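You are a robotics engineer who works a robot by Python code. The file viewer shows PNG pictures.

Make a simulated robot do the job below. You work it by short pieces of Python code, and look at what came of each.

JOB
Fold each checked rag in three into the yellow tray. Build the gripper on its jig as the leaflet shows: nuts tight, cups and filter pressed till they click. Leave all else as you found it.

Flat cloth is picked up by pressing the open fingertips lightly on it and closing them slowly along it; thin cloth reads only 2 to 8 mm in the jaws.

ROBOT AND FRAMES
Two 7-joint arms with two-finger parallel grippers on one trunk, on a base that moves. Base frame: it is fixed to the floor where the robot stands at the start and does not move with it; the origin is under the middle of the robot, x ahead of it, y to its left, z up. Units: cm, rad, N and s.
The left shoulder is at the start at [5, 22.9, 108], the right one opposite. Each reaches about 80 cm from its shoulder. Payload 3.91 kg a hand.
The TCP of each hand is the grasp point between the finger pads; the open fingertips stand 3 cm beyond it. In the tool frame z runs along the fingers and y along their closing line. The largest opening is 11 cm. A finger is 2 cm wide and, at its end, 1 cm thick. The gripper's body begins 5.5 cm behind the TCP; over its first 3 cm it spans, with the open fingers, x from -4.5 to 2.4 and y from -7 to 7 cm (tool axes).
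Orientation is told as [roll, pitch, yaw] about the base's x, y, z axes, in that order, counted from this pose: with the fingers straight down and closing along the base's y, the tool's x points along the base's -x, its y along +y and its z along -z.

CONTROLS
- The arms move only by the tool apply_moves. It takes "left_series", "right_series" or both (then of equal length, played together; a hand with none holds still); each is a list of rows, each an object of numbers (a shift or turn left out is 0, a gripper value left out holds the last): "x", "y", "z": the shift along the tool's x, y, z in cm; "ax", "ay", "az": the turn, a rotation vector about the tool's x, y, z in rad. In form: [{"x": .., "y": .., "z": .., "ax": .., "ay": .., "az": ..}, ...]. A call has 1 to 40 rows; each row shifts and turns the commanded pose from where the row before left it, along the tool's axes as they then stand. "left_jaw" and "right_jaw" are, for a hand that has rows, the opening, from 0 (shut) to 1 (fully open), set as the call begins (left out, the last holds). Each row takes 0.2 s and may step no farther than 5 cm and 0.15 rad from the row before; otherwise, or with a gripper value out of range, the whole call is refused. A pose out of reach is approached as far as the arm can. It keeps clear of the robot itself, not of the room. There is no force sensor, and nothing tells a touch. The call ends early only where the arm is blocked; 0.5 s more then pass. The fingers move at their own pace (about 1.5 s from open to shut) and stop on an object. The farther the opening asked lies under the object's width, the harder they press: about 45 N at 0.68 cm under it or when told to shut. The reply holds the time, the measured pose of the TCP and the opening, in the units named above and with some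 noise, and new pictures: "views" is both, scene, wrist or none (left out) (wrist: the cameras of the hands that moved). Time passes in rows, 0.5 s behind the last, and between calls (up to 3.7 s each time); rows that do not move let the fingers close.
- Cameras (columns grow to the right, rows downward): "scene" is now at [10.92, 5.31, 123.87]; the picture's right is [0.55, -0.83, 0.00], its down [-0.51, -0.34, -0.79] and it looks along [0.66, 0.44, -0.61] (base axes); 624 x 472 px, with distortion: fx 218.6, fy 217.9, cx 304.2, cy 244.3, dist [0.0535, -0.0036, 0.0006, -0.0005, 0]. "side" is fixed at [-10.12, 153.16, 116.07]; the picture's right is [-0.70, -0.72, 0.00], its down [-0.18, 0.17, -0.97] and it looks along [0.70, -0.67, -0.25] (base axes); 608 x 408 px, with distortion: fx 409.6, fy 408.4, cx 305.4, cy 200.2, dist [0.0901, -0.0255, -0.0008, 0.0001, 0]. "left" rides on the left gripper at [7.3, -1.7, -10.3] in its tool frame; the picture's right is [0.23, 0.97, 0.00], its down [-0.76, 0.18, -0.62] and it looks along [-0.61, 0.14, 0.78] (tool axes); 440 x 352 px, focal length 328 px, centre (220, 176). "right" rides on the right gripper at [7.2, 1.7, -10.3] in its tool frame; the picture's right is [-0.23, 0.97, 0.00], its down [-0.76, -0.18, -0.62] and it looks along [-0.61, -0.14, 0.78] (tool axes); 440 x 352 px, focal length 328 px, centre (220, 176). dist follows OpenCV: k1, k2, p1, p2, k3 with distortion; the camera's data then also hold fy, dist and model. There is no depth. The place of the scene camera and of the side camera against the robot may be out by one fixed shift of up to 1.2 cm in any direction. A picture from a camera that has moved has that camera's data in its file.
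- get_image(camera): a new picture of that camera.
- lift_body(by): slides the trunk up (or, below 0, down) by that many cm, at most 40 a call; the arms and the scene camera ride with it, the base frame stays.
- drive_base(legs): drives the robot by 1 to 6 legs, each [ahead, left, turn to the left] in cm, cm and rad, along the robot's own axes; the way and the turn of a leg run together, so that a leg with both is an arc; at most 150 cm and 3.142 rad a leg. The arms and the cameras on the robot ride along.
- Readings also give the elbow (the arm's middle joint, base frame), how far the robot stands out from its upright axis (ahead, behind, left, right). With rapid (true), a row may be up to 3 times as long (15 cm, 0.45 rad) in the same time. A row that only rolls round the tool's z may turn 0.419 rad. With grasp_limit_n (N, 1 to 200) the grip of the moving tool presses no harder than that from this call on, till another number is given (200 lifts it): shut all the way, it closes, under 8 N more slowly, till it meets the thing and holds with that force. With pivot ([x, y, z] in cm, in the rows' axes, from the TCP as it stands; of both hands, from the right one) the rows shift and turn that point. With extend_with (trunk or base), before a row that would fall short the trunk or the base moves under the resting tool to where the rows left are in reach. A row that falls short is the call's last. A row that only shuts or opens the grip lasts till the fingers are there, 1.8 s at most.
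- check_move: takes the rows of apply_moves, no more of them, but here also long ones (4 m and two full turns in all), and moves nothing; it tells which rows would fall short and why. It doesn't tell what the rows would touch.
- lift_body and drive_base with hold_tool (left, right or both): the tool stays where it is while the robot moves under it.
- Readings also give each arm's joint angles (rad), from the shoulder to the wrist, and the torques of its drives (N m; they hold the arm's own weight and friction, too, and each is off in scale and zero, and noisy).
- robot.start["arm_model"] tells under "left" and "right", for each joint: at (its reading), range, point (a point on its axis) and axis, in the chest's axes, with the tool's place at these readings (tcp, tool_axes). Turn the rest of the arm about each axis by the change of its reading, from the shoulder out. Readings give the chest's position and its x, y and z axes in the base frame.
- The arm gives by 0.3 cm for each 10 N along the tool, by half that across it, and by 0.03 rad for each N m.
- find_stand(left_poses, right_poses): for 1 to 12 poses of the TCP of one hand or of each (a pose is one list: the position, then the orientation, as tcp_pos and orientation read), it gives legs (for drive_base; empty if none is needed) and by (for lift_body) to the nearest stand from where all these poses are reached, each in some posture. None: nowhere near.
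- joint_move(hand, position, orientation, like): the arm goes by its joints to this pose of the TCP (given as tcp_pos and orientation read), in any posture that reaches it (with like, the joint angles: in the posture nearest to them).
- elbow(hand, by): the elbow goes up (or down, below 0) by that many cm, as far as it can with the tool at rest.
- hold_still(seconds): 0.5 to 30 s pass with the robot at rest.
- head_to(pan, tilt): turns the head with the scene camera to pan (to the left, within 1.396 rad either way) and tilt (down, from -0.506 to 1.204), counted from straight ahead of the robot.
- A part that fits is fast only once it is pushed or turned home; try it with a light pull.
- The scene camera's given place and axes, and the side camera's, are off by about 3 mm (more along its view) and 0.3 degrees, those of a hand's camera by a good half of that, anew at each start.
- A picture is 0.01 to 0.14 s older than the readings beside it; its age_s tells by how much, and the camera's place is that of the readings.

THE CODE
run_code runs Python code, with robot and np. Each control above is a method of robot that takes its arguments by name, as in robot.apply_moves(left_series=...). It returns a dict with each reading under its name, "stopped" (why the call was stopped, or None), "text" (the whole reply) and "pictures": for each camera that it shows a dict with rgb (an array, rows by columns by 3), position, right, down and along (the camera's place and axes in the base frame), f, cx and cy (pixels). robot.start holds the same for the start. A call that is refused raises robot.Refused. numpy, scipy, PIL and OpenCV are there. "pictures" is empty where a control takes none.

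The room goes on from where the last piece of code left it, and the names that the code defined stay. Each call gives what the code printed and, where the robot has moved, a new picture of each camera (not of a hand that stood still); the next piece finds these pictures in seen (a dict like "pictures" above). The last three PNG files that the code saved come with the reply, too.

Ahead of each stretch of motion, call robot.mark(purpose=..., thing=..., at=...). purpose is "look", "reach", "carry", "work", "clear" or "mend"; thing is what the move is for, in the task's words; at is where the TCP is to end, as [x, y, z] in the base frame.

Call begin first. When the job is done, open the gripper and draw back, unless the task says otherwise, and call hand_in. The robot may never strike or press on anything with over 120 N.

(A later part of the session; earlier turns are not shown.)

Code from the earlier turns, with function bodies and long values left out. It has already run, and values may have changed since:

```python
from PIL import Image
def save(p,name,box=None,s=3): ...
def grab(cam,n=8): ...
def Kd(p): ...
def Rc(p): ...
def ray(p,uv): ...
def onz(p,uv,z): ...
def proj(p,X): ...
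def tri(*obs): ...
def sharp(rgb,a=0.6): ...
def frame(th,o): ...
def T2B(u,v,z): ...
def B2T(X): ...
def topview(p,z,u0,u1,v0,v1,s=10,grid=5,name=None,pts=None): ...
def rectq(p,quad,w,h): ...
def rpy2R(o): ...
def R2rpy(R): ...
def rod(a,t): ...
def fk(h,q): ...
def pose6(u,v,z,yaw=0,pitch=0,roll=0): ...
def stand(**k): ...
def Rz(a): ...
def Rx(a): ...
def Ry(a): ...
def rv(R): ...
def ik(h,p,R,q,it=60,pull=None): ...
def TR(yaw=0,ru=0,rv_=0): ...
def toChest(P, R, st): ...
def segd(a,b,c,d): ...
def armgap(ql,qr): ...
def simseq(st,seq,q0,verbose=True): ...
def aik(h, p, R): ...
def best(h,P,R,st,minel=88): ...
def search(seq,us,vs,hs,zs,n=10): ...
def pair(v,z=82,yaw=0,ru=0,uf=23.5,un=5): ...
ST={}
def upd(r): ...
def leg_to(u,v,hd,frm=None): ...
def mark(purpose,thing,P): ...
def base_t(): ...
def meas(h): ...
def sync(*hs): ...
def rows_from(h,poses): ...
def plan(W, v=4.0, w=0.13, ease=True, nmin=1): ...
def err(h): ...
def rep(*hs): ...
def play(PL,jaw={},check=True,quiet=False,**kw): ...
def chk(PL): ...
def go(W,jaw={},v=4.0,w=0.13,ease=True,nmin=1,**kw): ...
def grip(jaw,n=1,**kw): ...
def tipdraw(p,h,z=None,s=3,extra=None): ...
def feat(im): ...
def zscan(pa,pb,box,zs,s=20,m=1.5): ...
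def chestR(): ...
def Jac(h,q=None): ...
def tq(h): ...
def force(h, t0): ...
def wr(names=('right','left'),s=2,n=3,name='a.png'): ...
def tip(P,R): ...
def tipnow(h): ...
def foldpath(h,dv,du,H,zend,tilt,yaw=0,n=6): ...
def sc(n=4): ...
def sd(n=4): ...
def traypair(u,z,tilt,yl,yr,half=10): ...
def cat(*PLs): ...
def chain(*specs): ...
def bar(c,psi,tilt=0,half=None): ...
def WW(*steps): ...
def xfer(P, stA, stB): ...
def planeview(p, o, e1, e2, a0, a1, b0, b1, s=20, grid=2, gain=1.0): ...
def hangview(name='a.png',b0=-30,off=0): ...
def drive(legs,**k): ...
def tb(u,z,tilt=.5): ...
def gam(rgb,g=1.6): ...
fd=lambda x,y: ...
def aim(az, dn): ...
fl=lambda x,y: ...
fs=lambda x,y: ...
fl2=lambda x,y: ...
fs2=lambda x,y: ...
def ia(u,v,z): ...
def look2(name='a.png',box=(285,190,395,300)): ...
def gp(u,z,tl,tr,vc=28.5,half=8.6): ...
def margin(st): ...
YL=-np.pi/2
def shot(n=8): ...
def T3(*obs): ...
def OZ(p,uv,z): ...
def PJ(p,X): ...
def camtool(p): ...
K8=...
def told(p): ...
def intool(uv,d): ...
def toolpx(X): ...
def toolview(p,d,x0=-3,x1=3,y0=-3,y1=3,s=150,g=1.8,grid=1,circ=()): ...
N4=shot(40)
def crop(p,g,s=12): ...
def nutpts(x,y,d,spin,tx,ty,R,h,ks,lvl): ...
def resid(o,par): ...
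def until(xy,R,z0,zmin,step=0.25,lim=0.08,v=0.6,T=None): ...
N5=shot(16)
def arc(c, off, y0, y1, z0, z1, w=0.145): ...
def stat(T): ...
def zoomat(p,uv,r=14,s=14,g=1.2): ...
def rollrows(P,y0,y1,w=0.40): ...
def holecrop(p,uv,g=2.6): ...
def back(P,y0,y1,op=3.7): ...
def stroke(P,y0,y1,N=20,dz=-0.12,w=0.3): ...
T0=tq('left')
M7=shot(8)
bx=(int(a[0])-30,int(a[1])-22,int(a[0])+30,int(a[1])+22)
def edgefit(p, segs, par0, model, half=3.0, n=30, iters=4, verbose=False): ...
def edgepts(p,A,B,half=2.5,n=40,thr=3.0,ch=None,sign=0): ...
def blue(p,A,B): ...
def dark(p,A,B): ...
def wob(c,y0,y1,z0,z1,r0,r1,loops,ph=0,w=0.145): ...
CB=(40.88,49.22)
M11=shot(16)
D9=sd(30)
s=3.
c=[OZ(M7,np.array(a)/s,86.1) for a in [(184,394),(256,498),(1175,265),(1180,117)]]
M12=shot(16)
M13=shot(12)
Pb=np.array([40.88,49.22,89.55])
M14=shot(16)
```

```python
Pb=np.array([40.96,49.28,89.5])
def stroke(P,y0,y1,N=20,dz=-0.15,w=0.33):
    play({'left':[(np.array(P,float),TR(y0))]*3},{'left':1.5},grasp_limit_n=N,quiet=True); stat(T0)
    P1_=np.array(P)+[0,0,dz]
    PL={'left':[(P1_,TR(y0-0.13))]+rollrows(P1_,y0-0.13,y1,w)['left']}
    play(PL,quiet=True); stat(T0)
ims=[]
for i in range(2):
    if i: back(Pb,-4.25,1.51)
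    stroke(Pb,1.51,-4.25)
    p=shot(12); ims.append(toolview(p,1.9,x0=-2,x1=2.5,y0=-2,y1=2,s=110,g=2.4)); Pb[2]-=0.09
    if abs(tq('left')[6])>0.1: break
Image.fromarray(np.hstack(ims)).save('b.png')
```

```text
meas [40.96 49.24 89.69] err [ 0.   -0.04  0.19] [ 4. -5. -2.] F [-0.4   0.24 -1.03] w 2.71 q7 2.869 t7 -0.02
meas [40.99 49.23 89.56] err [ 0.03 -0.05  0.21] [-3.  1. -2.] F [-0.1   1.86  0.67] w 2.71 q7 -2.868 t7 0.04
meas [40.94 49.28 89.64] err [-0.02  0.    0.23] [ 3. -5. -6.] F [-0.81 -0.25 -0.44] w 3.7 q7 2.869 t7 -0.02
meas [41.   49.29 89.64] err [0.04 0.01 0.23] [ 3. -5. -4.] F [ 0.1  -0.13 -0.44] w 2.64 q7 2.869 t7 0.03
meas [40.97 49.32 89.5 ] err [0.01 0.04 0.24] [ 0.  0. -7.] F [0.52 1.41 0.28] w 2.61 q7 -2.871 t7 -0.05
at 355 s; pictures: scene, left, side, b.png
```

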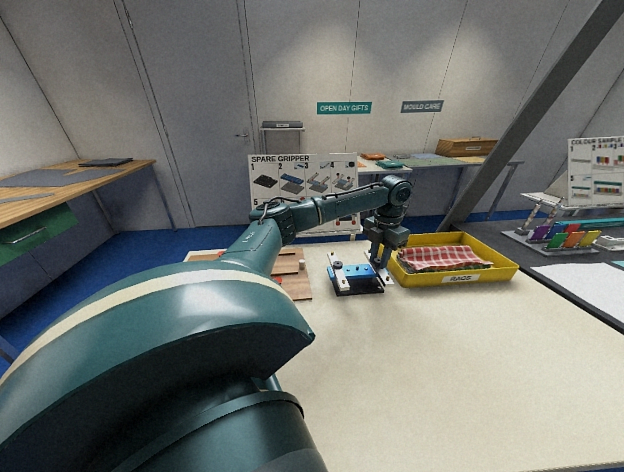

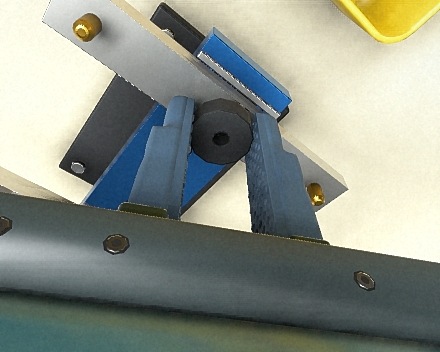

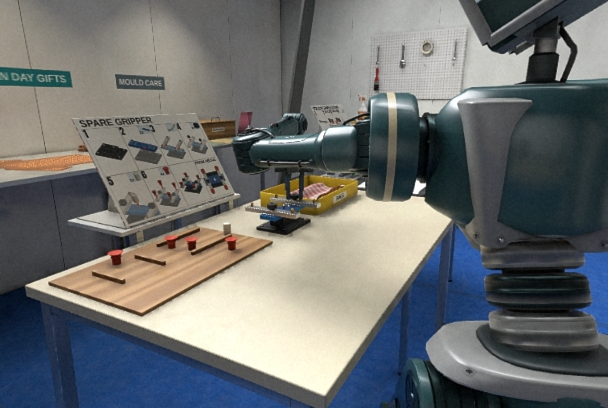

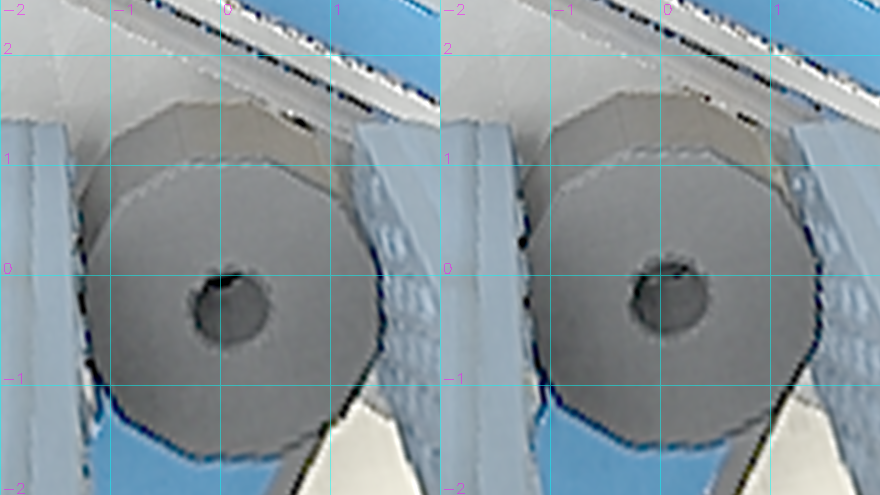

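```python
ims=[]; Pb=np.array([40.96,49.28,89.34])
for i in range(2):
    back(Pb,-4.25,1.51)
    stroke(Pb,1.51,-4.25,dz=-0.13)
    p=shot(12); ims.append(toolview(p,1.9,x0=-2,x1=2.5,y0=-2,y1=2,s=110,g=2.4)); Pb[2]-=0.07
    if abs(tq('left')[6])>0.1: break
Image.fromarray(np.hstack(ims)).save('b.png')
```

```text
meas [41.02 49.25 89.59] err [ 0.06 -0.03  0.25] [ 5. -5. -4.] F [0.18 0.69 0.32] w 3.7 q7 2.869 t7 -0.06
meas [41.   49.24 89.55] err [ 0.04 -0.04  0.21] [-2. -6. -4.] F [-0.5  -0.38 -0.53] w 2.61 q7 2.869 t7 0.03
meas [40.97 49.22 89.42] err [ 0.01 -0.06  0.21] [  0.   0. -11.] F [-1.01  2.33  0.21] w 2.57 q7 -2.876 t7 -0.03
meas [40.99 49.28 89.5 ] err [ 0.03 -0.    0.23] [ 3. -7. -3.] F [-0.35  0.33  0.2 ] w 3.7 q7 2.869 t7 -0.03
meas [40.98 49.28 89.49] err [ 0.02 -0.    0.22] [ 4. -7. -9.] F [-0.18 -0.13 -0.75] w 2.71 q7 2.864 t7 0.03
meas [40.98 49.32 89.36] err [0.02 0.04 0.22] [  0.   0. -11.] F [ 0.12  2.32 -0.06] w 2.71 q7 -2.878 t7 -0.07
at 374 s; pictures: scene, side, b.png
```

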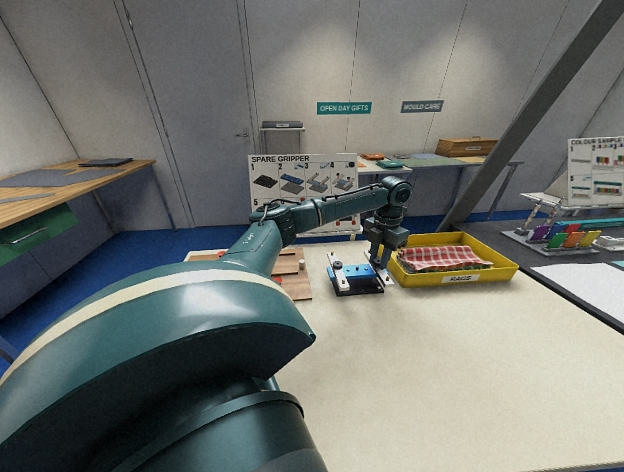

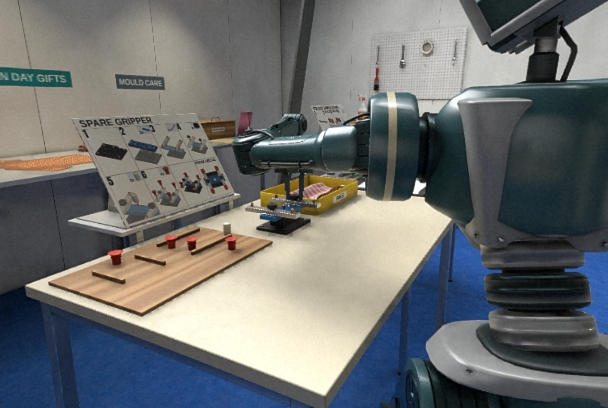

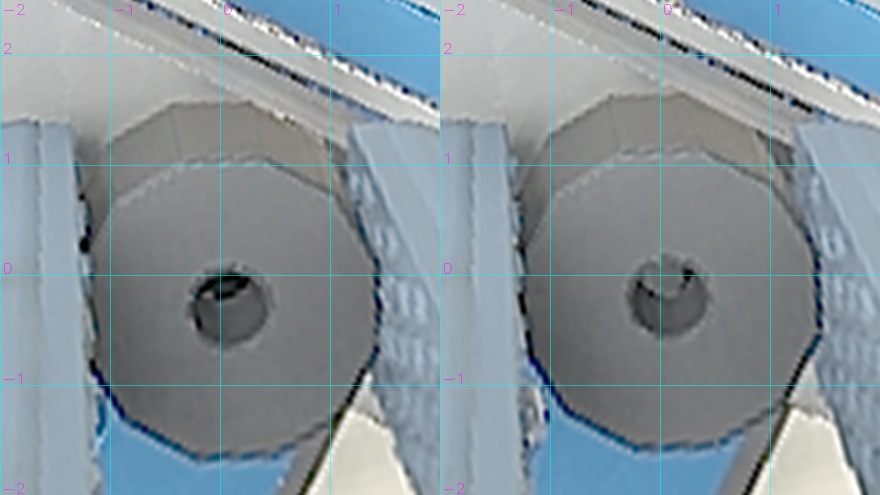

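```python
Pb=np.array([40.96,49.28,89.2])
back(Pb,-4.25,0.856)
grip({'left':1.5},grasp_limit_n=60,quiet=True); stat(T0)
Pb=Pb+[0,0,-0.06]
y=0.856
play({'left':[(Pb,TR(y-0.13))]+rollrows(Pb,y-0.13,y-2.3,0.3)['left']},quiet=True); y-=2.3; stat(T0)
while y>-4.0:
    t=abs(tq('left')[6])
    if t>0.98 or ST['left_grip_width']>2.6: break
    st=0.45 if t<0.3 else (0.25 if t<0.72 else 0.12)
    play(rollrows(Pb,y,y-st,0.13),quiet=True); y-=st; print(round(y,2),end=' '); stat(T0)
M15=shot(12); save(gam(M15['rgb'],1.3),'m15.png',s=2)
Image.fromarray(toolview(M15,1.9,x0=-2,x1=2.5,y0=-2,y1=2,s=110,g=2.4)).save('b.png')
```

```text
meas [40.99 49.28 89.42] err [ 0.03 -0.    0.22] [ 2. -1. -8.] F [-0.04 -0.13 -0.42] w 3.7 q7 2.213 t7 -0.02
meas [40.99 49.28 89.42] err [ 0.03 -0.    0.22] [ 2. -1. -8.] F [-0.47 -0.5  -0.87] w 2.51 q7 2.213 t7 0.02
meas [40.86 49.18 89.37] err [-0.1  -0.1   0.23] [-3. -2. 13.] F [-2.75 -1.65 -0.  ] w 2.61 q7 -0.049 t7 -0.79
at 381 s; pictures: scene, left, side, m15.png, b.png
```

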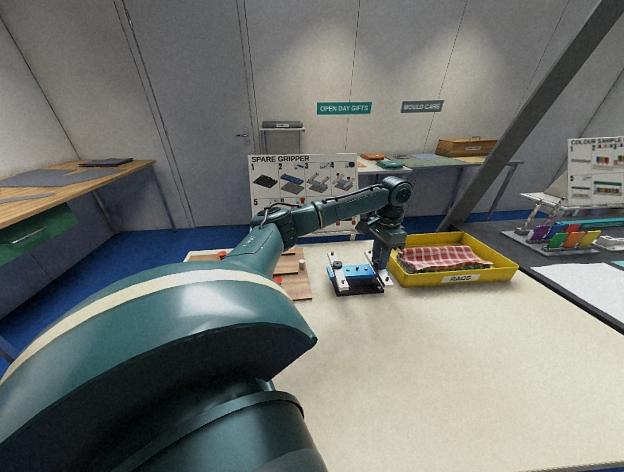

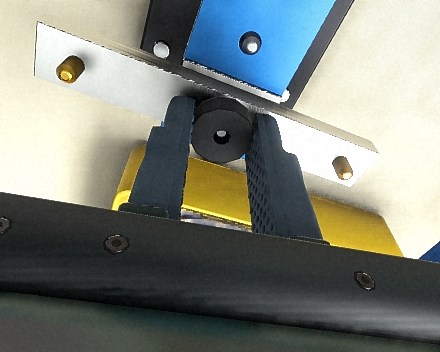

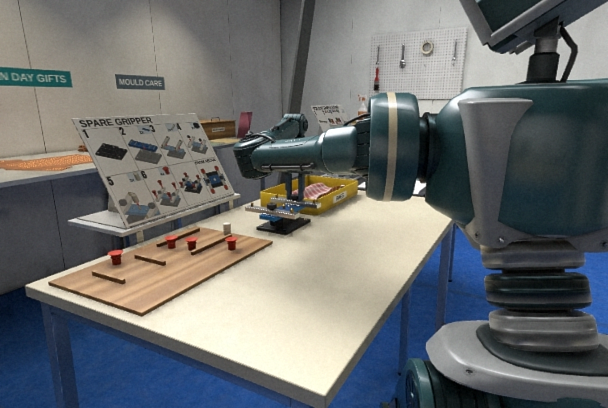

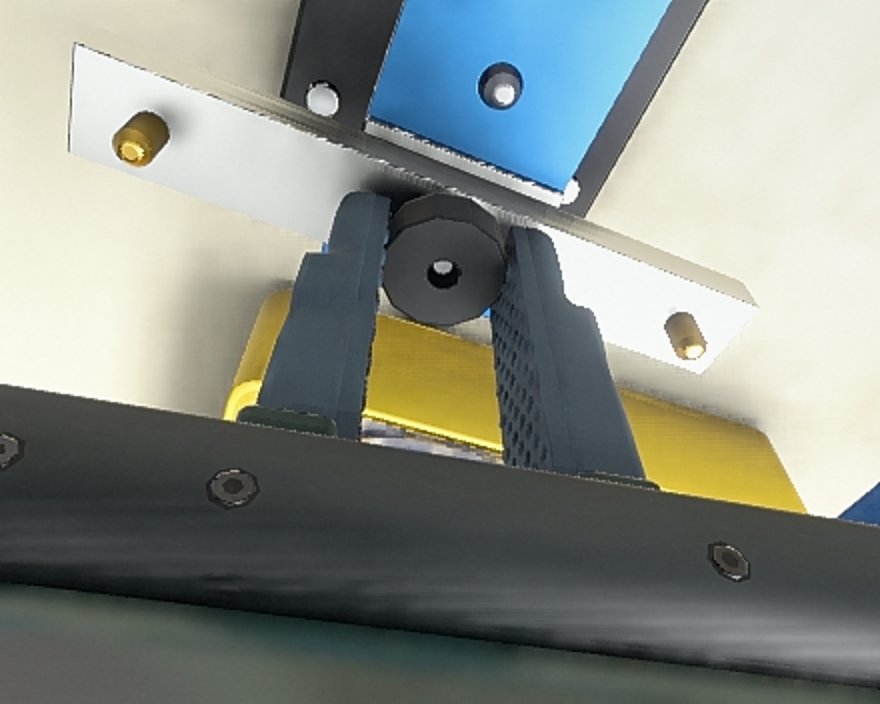

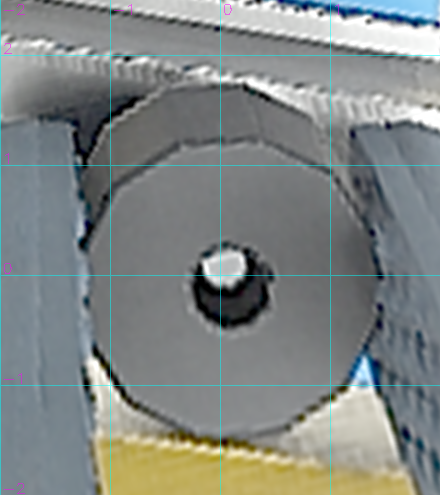

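```python
Pb=np.array([40.88,49.22,89.14])
play({'left':[(Pb,TR(y+0.03)),(Pb,TR(y+0.15))]},{'left':3.3},quiet=True); y+=0.15; stat(T0)
M16=shot(8)
grip({'left':1.5},grasp_limit_n=60,quiet=True); stat(T0)
for i in range(5):
    st=0.06 if i==0 else 0.05
    play({'left':[(Pb,TR(y-st))]},quiet=True); y-=st; print(round(y,2),end=' '); stat(T0)
    if abs(tq('left')[6])>1.0 or ST['left_grip_width']>2.55: break
M17=shot(8)
Image.fromarray(np.hstack([toolview(p,1.9,x0=-2,x1=2.5,y0=-2,y1=2,s=110,g=2.4) for p in (M15,M16,M17)])).save('b.png')
```

```text
meas [40.91 49.23 89.38] err [0.03 0.01 0.24] [ 1. -2. -7.] F [0.18 0.82 0.37] w 3.3 q7 0.079 t7 0.08
meas [40.89 49.21 89.37] err [ 0.01 -0.01  0.23] [ 0.  0. -5.] F [-0.17  0.3  -0.58] w 2.51 q7 0.079 t7 -0.01
-1.35 meas [40.86 49.19 89.37] err [-0.02 -0.03  0.23] [-0.  2. 24.] F [-0.7   0.67 -0.11] w 2.54 q7 0.049 t7 -0.99
-1.4 meas [40.87 49.18 89.4 ] err [-0.01 -0.04  0.26] [-4. -5. 20.] F [ 0.24 -0.33  0.08] w 2.57 q7 -0.002 t7 -0.93
at 384 s; pictures: scene, side, b.png
```

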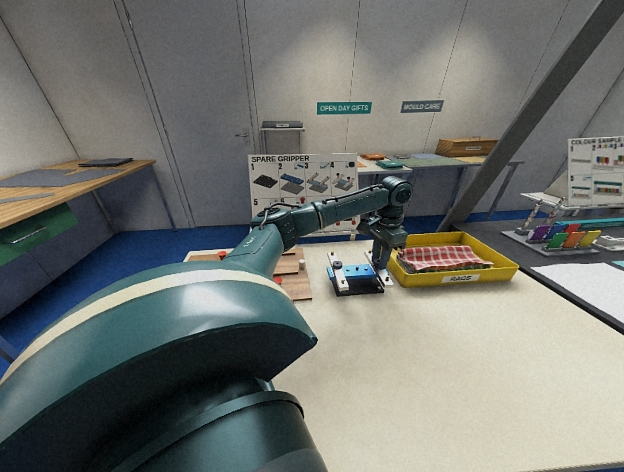

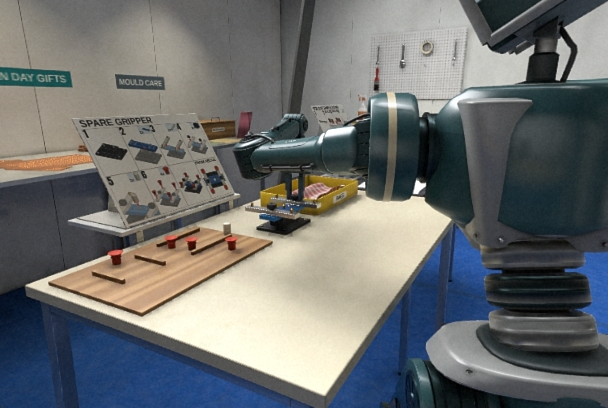

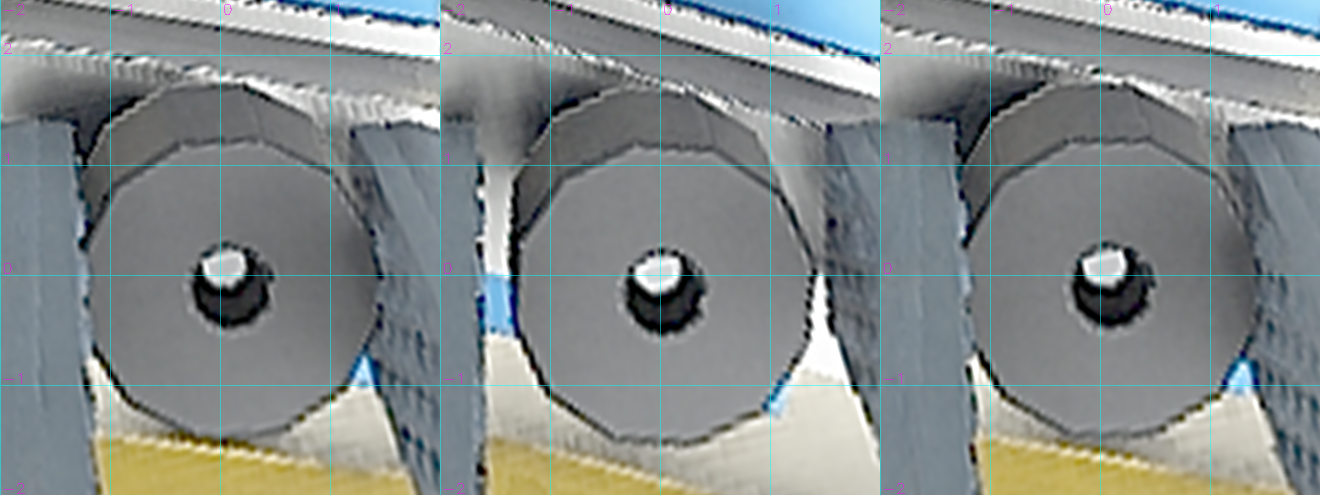

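```python
mark('clear','second nut',(40.9,49.25,92.3))
play({'left':[(Pb,TR(y+0.02))]},{'left':3.5},quiet=True,grasp_limit_n=45)
mark('reach','white filter',(48.9,70.7,84.5))
Rf=TR(YL)
PL=chain(({'left':[((40.9,49.3,91.4),TR(y)),((42,52.5,92.6),TR(y-0.03)),((47.5,66,92.0),Rf),((48.9,70.7,88.3),Rf)]},dict(v=3.6,w=0.14)))
chk(PL); play(PL)
F1=shot(12); save(F1,'f1.png',s=3)
```

```text
10 rows: every row is in reach
t 387.1 rows 10
left P [49.15 70.69 88.6 ] err [ 0.25 -0.01  0.3 ] [-2. -5. -7.] w 3.46 q [ 1.03  1.62 -1.07  1.48  1.59 -1.53 -0.54] tq [ 6.93  7.7   6.08 -0.47  0.   -0.1   0.04]
at 387 s; pictures: scene, left, side, f1.png
```

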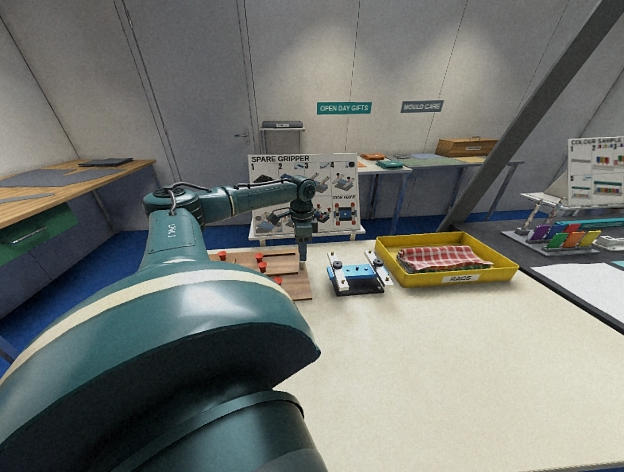

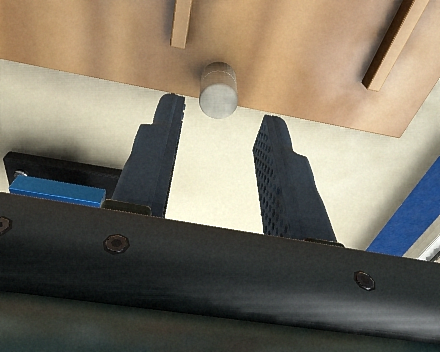

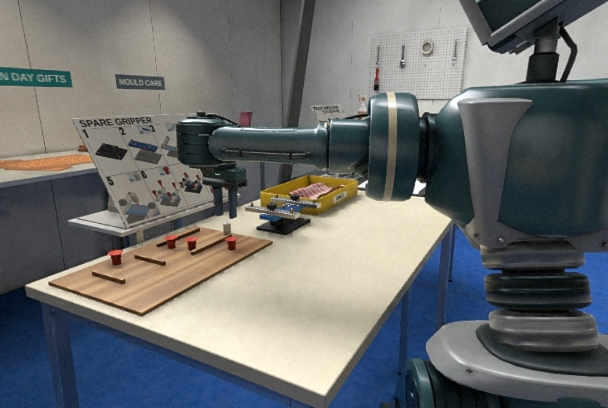

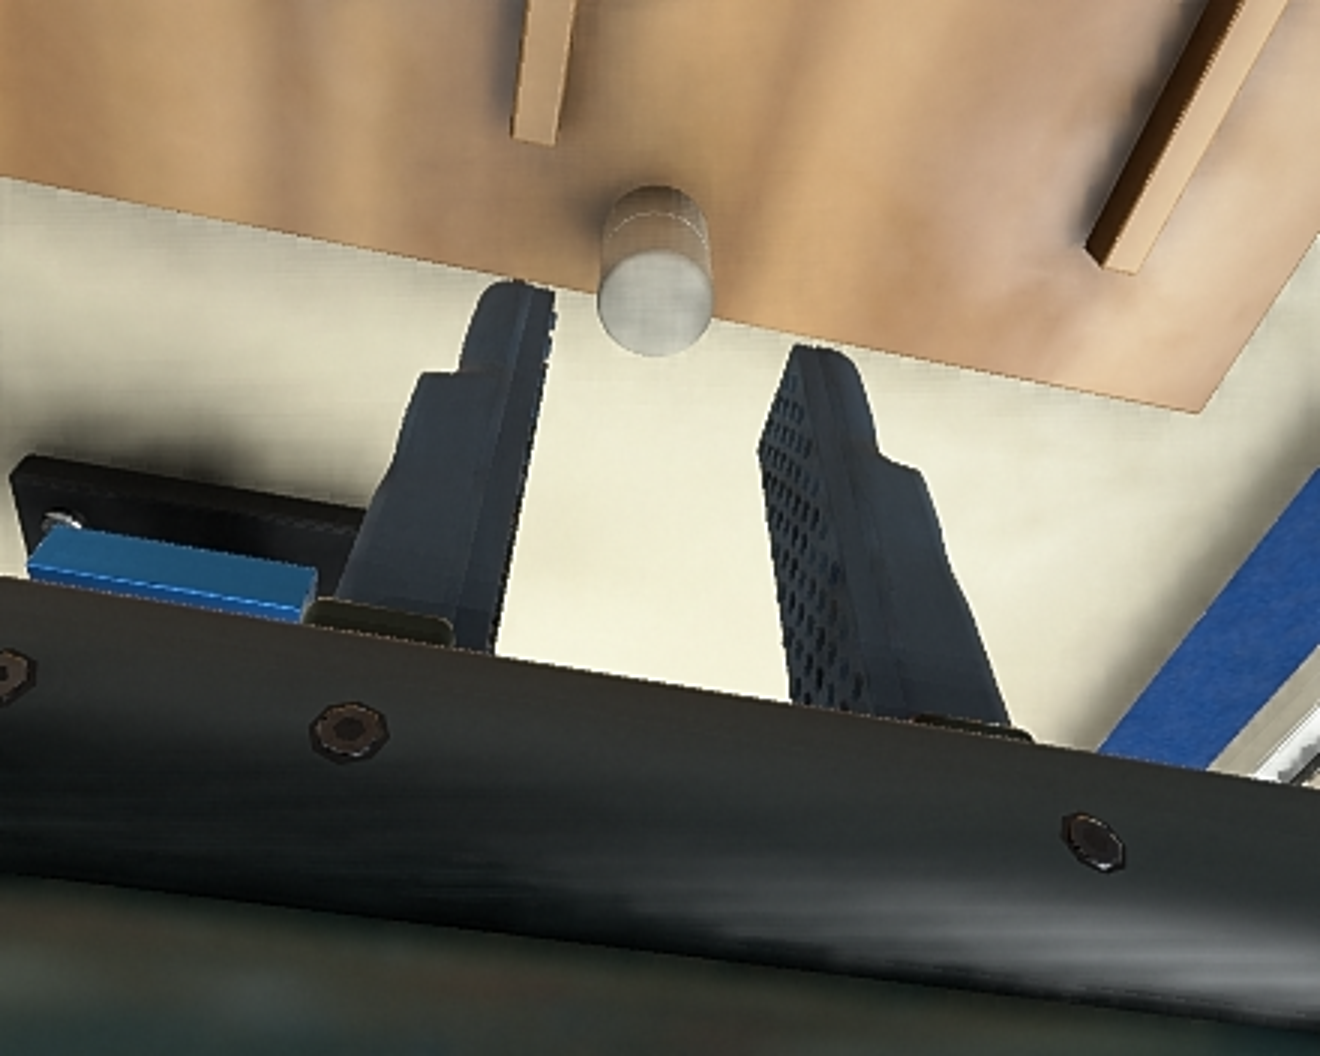

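```python
s=3.
print(T3((F1,np.array((656,303))/s),(N4,np.array((252,499))/s)))
print(T3((F1,np.array((656,303))/s),(K8,np.array((1056,603))/s),(N5,np.array((211,558))/s)))
for z in (83.3,83.5,83.7): print(OZ(F1,np.array((656,303))/s,z))
q=dict(F1); q['rgb']=sharp(F1['rgb'])
Image.fromarray(topview(q,83.5,46,52,68,75,s=130,grid=1)).save('a.png')
print(told(F1)[0])
```

```text
(array([48.86, 70.61, 83.47]), [array([-2.8, -1.2]), array([-2.2, -0.4])])
(array([48.87, 70.64, 83.54]), [array([-2.3, -1.1]), array([-0.7, -0.8]), array([-2.6,  0.5])])
[49.03 70.5  83.3 ]
[49.01 70.59 83.5 ]
[48.98 70.68 83.7 ]
[49.05 70.59 88.61]
at 387 s; pictures: a.png
```

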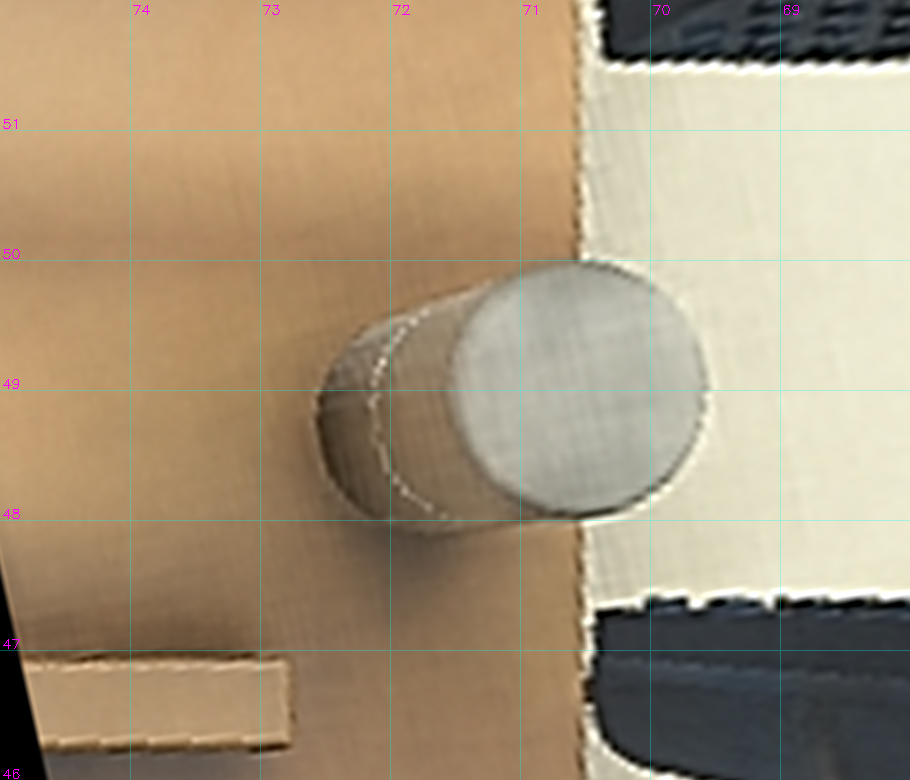

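```python
mark('reach','white filter',(49.05,70.77,84.5))
go({'left':[((48.8,70.78,86.4),Rf),((48.8,70.78,84.2),Rf)]},v=1.8)
F2=shot(8)
grip({'left':1.0},grasp_limit_n=60)
F3=shot(12)
Image.fromarray(np.hstack([toolview(p,1.05,x0=-2,x1=3,y0=-2,y1=2,s=130,g=1.2) for p in (F2,F3)])).save('b.png')
```

```text
t 388.6 rows 5
left P [49.03 70.74 84.5 ] err [ 0.23 -0.04  0.3 ] [-0. -7. -5.] w 3.46 q [ 0.97  1.61 -1.13  1.48  1.6  -1.4  -0.54] tq [ 7.04  8.46  5.71 -0.33  0.07  0.03  0.02]
t 389.3 rows 1
left P [49.03 70.74 84.49] err [ 0.23 -0.04  0.29] [-0. -7. -5.] w 1.85 q [ 0.97  1.61 -1.13  1.48  1.6  -1.4  -0.54] tq [ 6.93  8.56  6.06 -0.38  0.03 -0.07 -0.01]
at 389 s; pictures: scene, left, side, b.png
```

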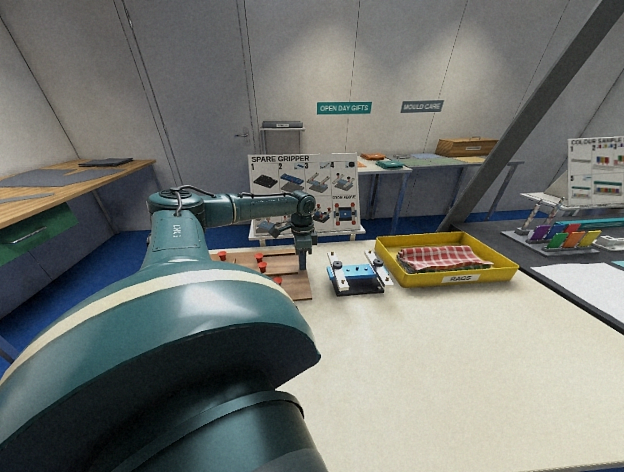

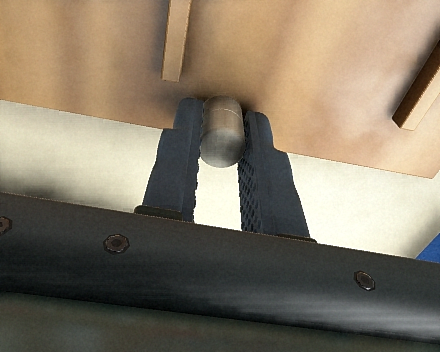

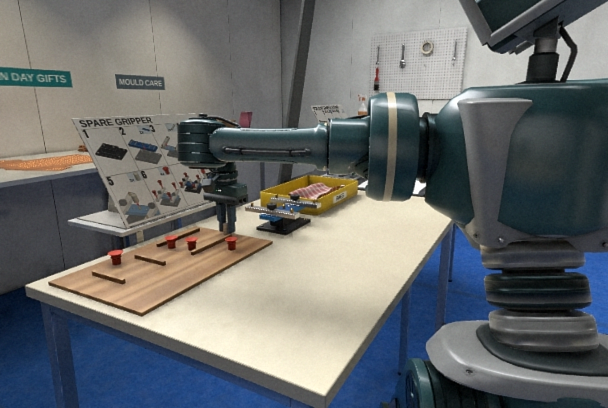

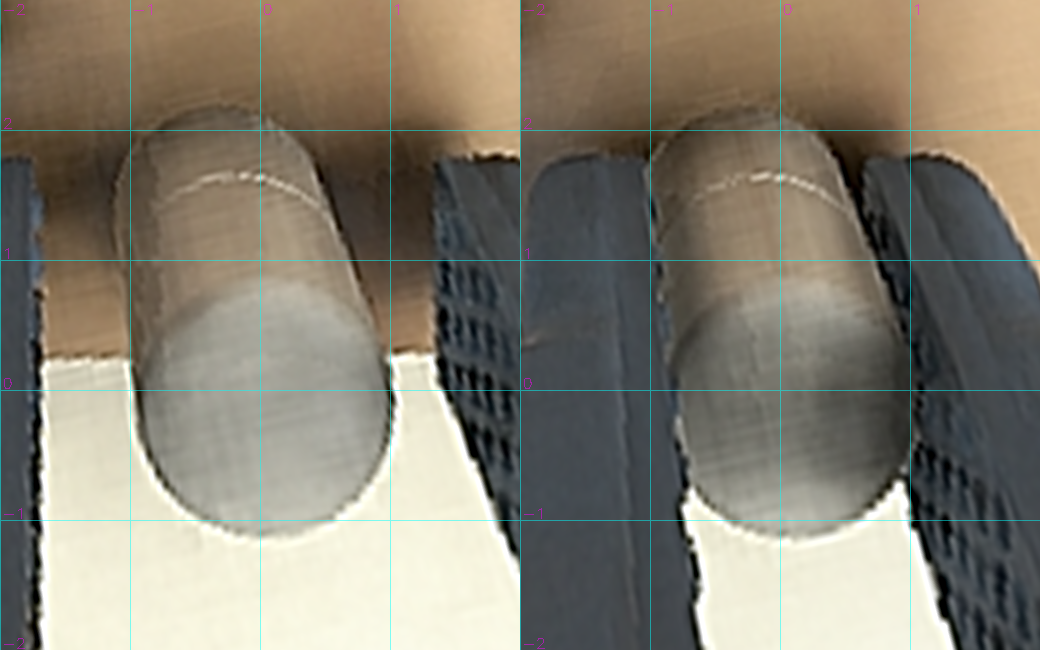

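```python
mark('carry','white filter',(40.9,55.25,88.9))
PL=chain(({'left':[((48.8,70.7,88.5),Rf),((47.2,67.5,92.3),Rf),((42,57.5,93.2),Rf),((40.75,55.25,92.4),Rf)]},dict(v=3.6,w=0.14)))
chk(PL); play(PL)
F4=shot(16); save(F4,'f4.png',s=3)
Image.fromarray(np.hstack([toolview(p,1.05,x0=-2,x1=3,y0=-2,y1=2,s=130,g=1.2) for p in (F3,F4)])).save('b.png')
```

```text
9 rows: every row is in reach
t 391.5 rows 9
left P [40.76 55.2  92.64] err [ 0.01 -0.05  0.24] [ 2. -4. -7.] w 1.85 q [ 1.25  1.21 -1.03  1.5   1.44 -1.8  -0.17] tq [11.57  4.09  5.87  0.26  0.11  0.01 -0.01]
at 392 s; pictures: scene, left, side, f4.png, b.png
```

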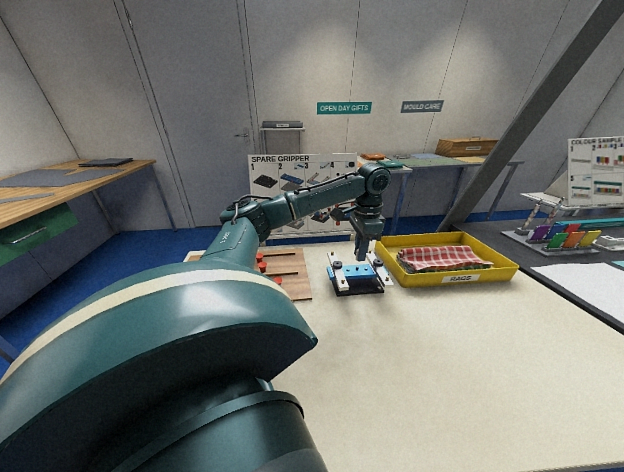

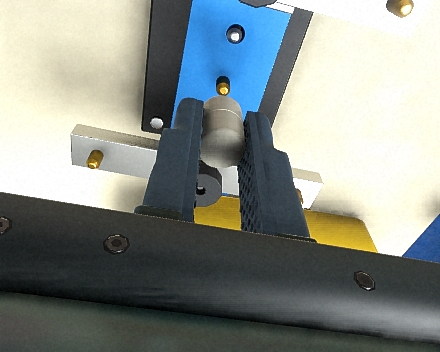

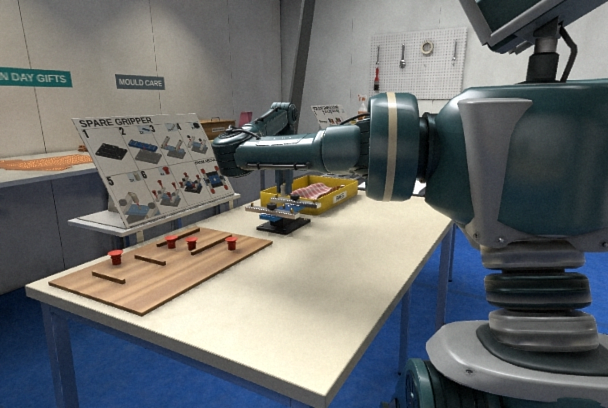

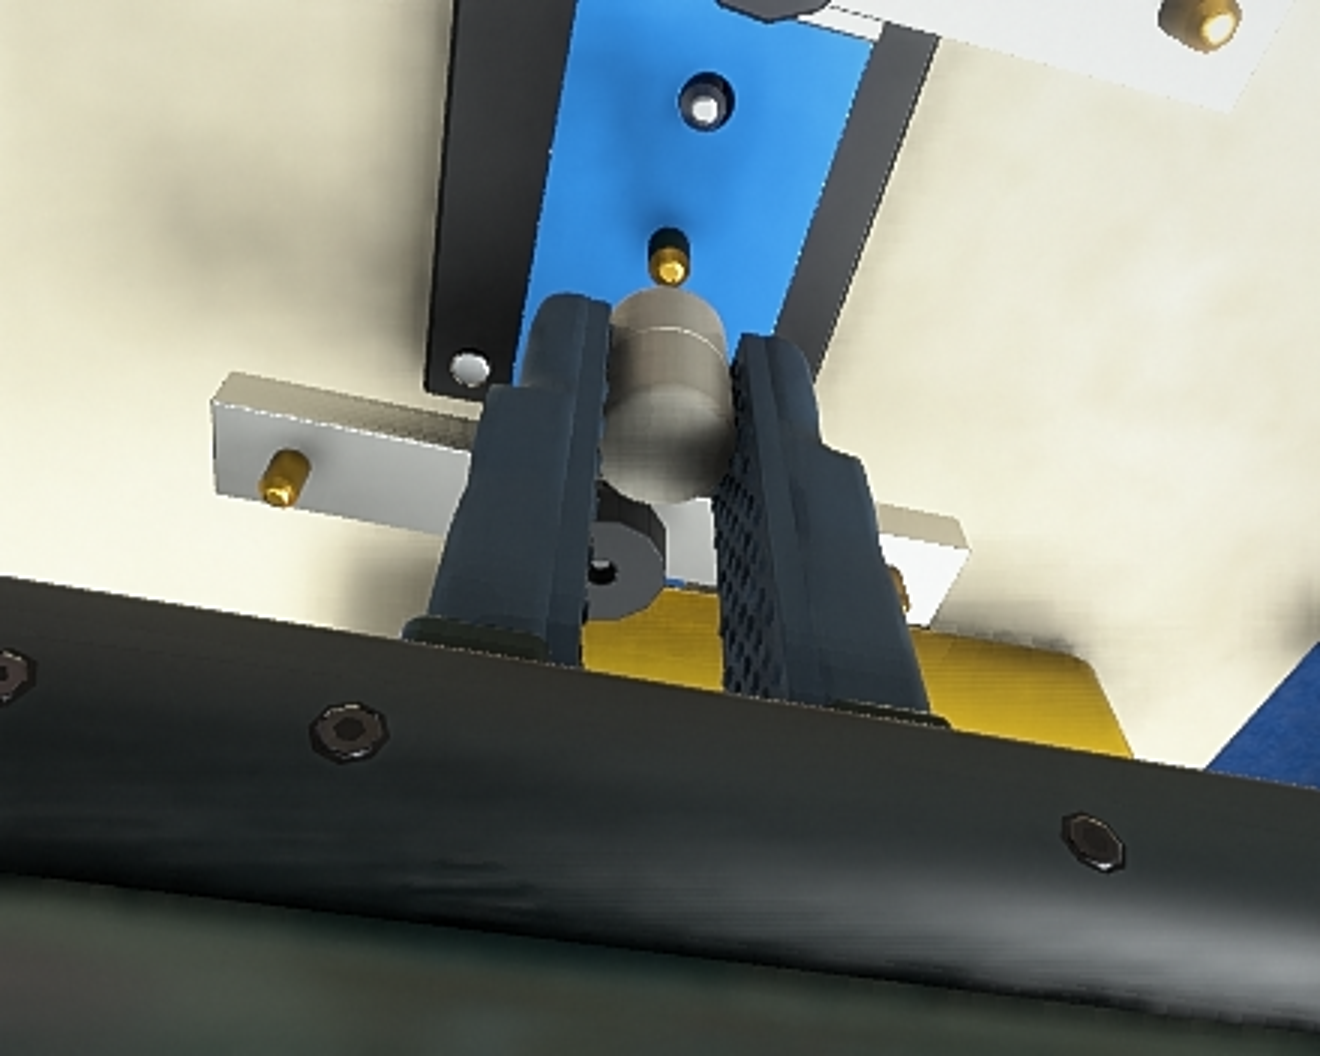

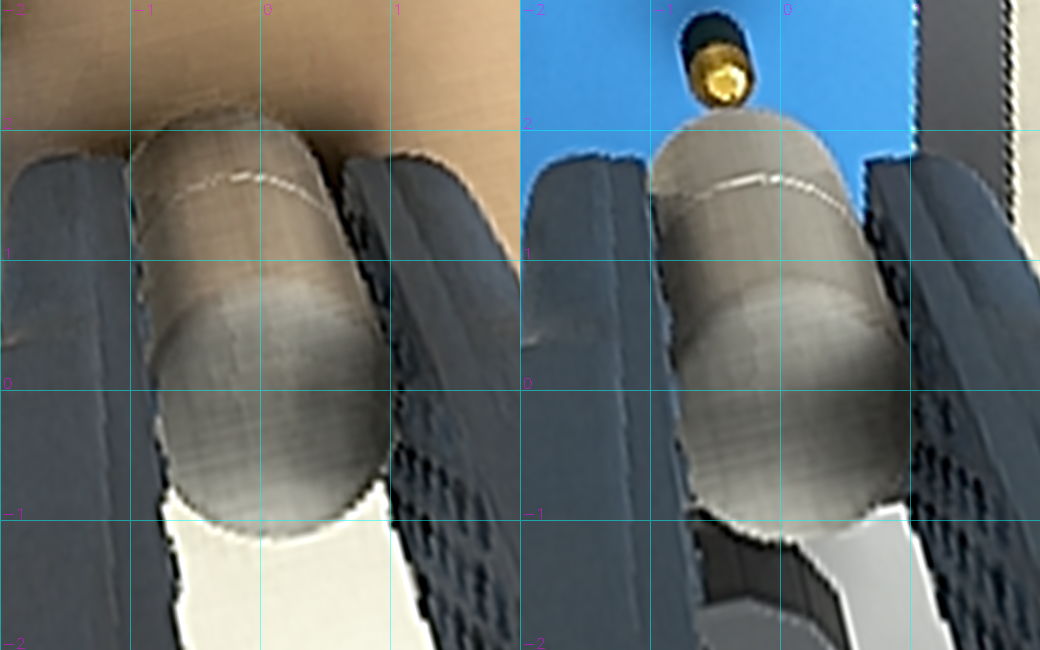

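```python
s=3.
print('nip tip',[OZ(F4,np.array((669.5,271))/s,z).round(2).tolist() for z in (85.8,85.95,86.1)],'base',OZ(F4,np.array((669,246))/s,84.85),'hA',OZ(F4,np.array((706,101))/s,84.85))
print('edges',[OZ(F4,np.array(a)/s,84.85).round(2).tolist() for a in [(576,5),(514,380),(871,45),(776,330)]])
P,R=told(F4); print(P,R[:,2].round(3))
print('filter bottom',P+R@np.array([-0.13,0.12,4.05]))
Image.fromarray(toolview(F4,4.05,x0=-2,x1=2.5,y0=-2,y1=2,s=200,g=1.2,circ=[(-0.13,0.12,1.0)])).save('b.png')
```

```text
nip tip [[40.93, 55.0, 85.8], [40.91, 55.07, 85.95], [40.89, 55.13, 86.1]] base [40.91 55.09 84.85] hA [40.94 57.8  84.85]
edges [[38.47, 58.79, 84.85], [38.39, 51.52, 84.85], [43.44, 59.29, 84.85], [43.43, 53.83, 84.85]]
[40.7  55.12 92.65] [ 0.  0. -1.]
filter bottom [40.84 54.99 88.6 ]
at 392 s; pictures: b.png
```

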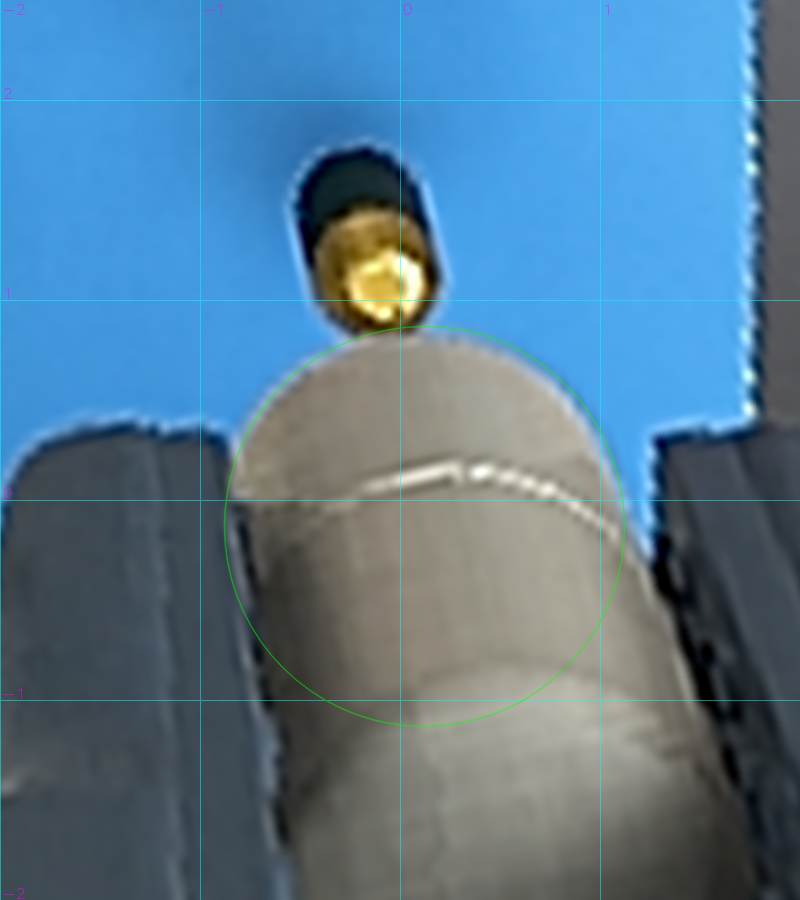

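```python
T0=tq('left'); CF=(40.84,55.36)
go({'left':[((*CF,90.4),Rf),((*CF,89.35),Rf)]},v=0.8,quiet=True); stat(T0)
F5=shot(8)
if err('left')[0][2]<0.38:
    mark('work','white filter',(40.86,55.32,88.85))
    go({'left':[((*CF,88.75),Rf)]},v=0.4,quiet=True); stat(T0)
F6=shot(12); save(F6,'f6.png',s=3)
```

```text
meas [40.91 55.29 89.58] err [ 0.07 -0.07  0.23] [-0. -4. -7.] F [ 0.19 -1.73  1.36] w 1.85 q7 -0.173 t7 -0.02
meas [40.91 55.29 88.98] err [ 0.07 -0.07  0.23] [-2. -3. -7.] F [-0.23 -3.96  1.7 ] w 1.85 q7 -0.173 t7 0.0
at 394 s; pictures: scene, left, side, f6.png
```

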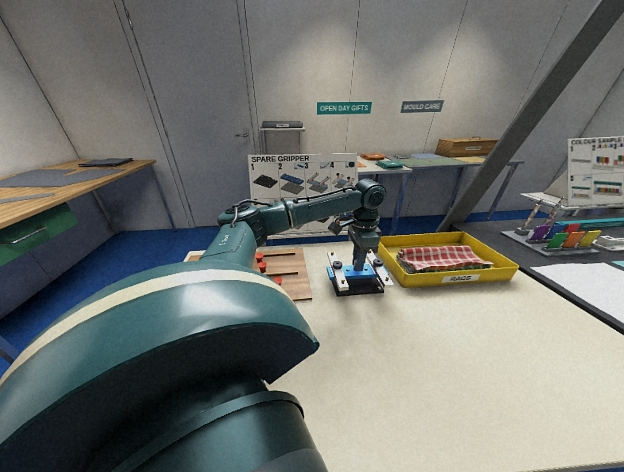

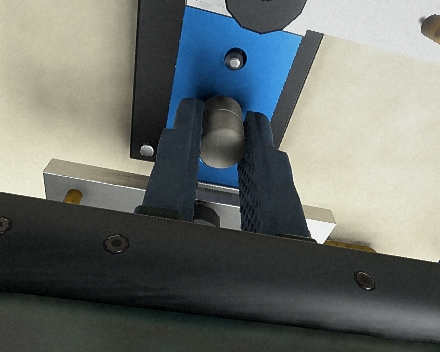

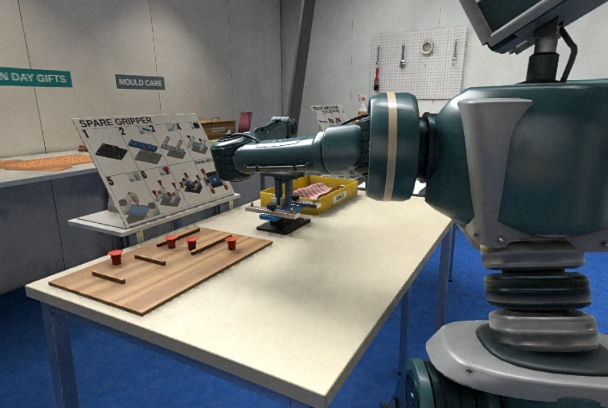

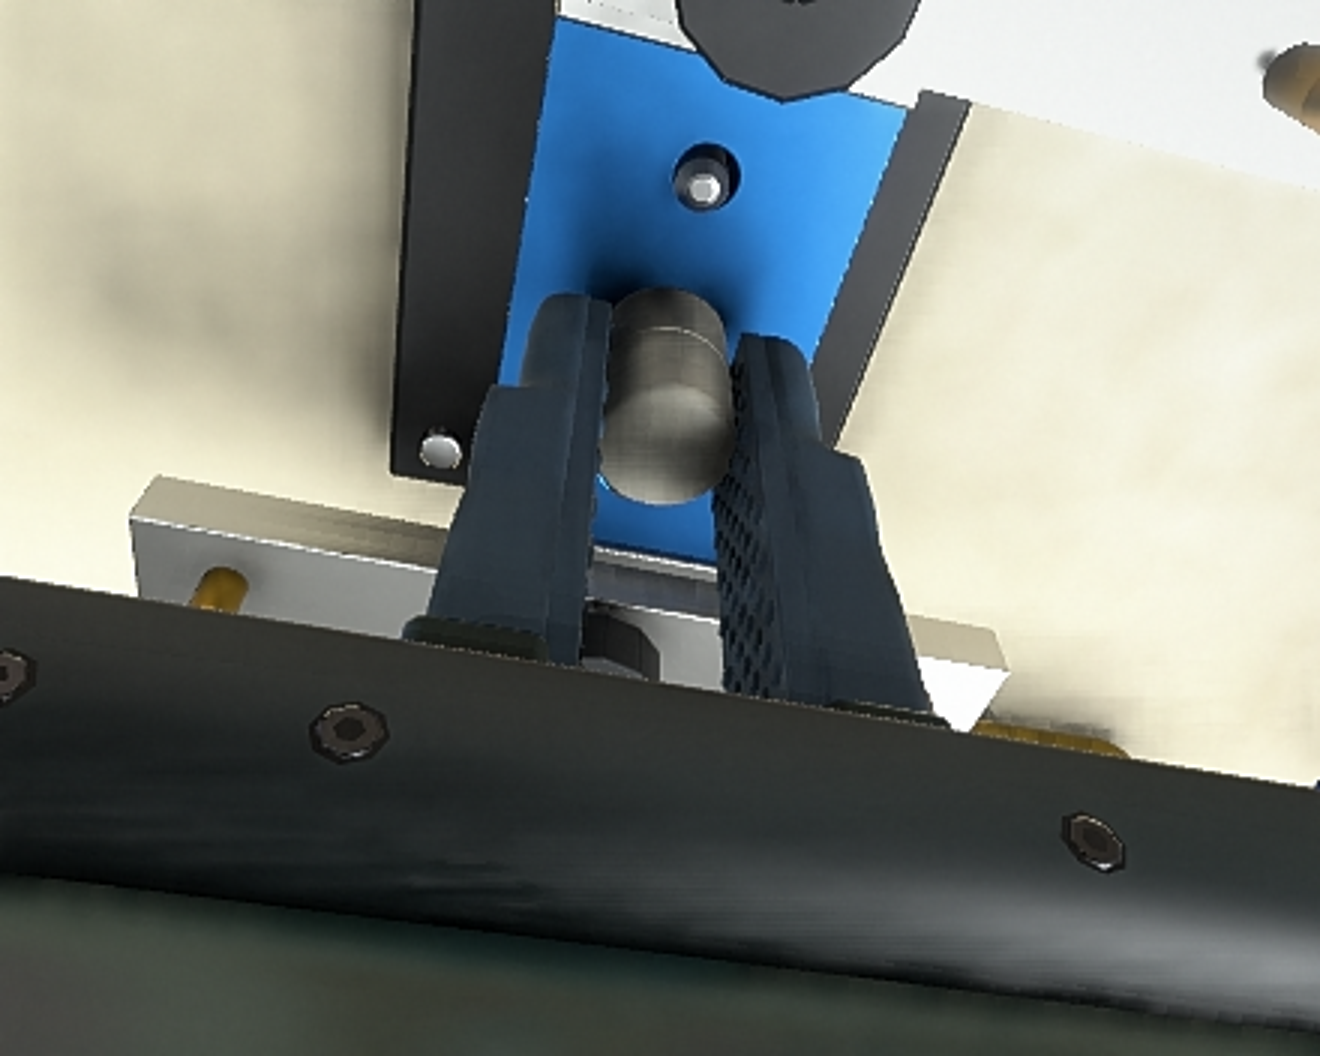

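```python
T0=tq('left'); ims=[]
for z in (88.4,88.05,87.7,87.35):
    go({'left':[((*CF,z),Rf)]},v=0.4,quiet=True); print(z,end=' '); stat(T0)
    p=shot(6); ims.append(toolview(p,4.05,x0=-2.5,x1=3.6,y0=-1.5,y1=1.5,s=100,g=1.4))
Image.fromarray(np.hstack(ims)).save('b.png')
```

```text
88.4 meas [40.89 55.3  88.85] err [ 0.05 -0.06  0.45] [-2. -3. -7.] F [0.41 0.34 2.34] w 1.85 q7 -0.173 t7 -0.01
88.05 meas [40.92 55.27 88.77] err [ 0.08 -0.09  0.72] [-4. -2. -7.] F [0.5  1.52 8.93] w 1.85 q7 -0.175 t7 0.01
87.7 meas [40.92 55.27 88.77] err [ 0.08 -0.09  1.07] [-4. -2. -7.] F [ 0.36  1.94 14.1 ] w 1.85 q7 -0.176 t7 0.04
87.35 meas [40.92 55.28 88.77] err [ 0.08 -0.08  1.42] [-6. -5. -5.] F [ 0.51  2.49 20.92] w 1.85 q7 -0.176 t7 0.04
at 397 s; pictures: scene, side, b.png
```

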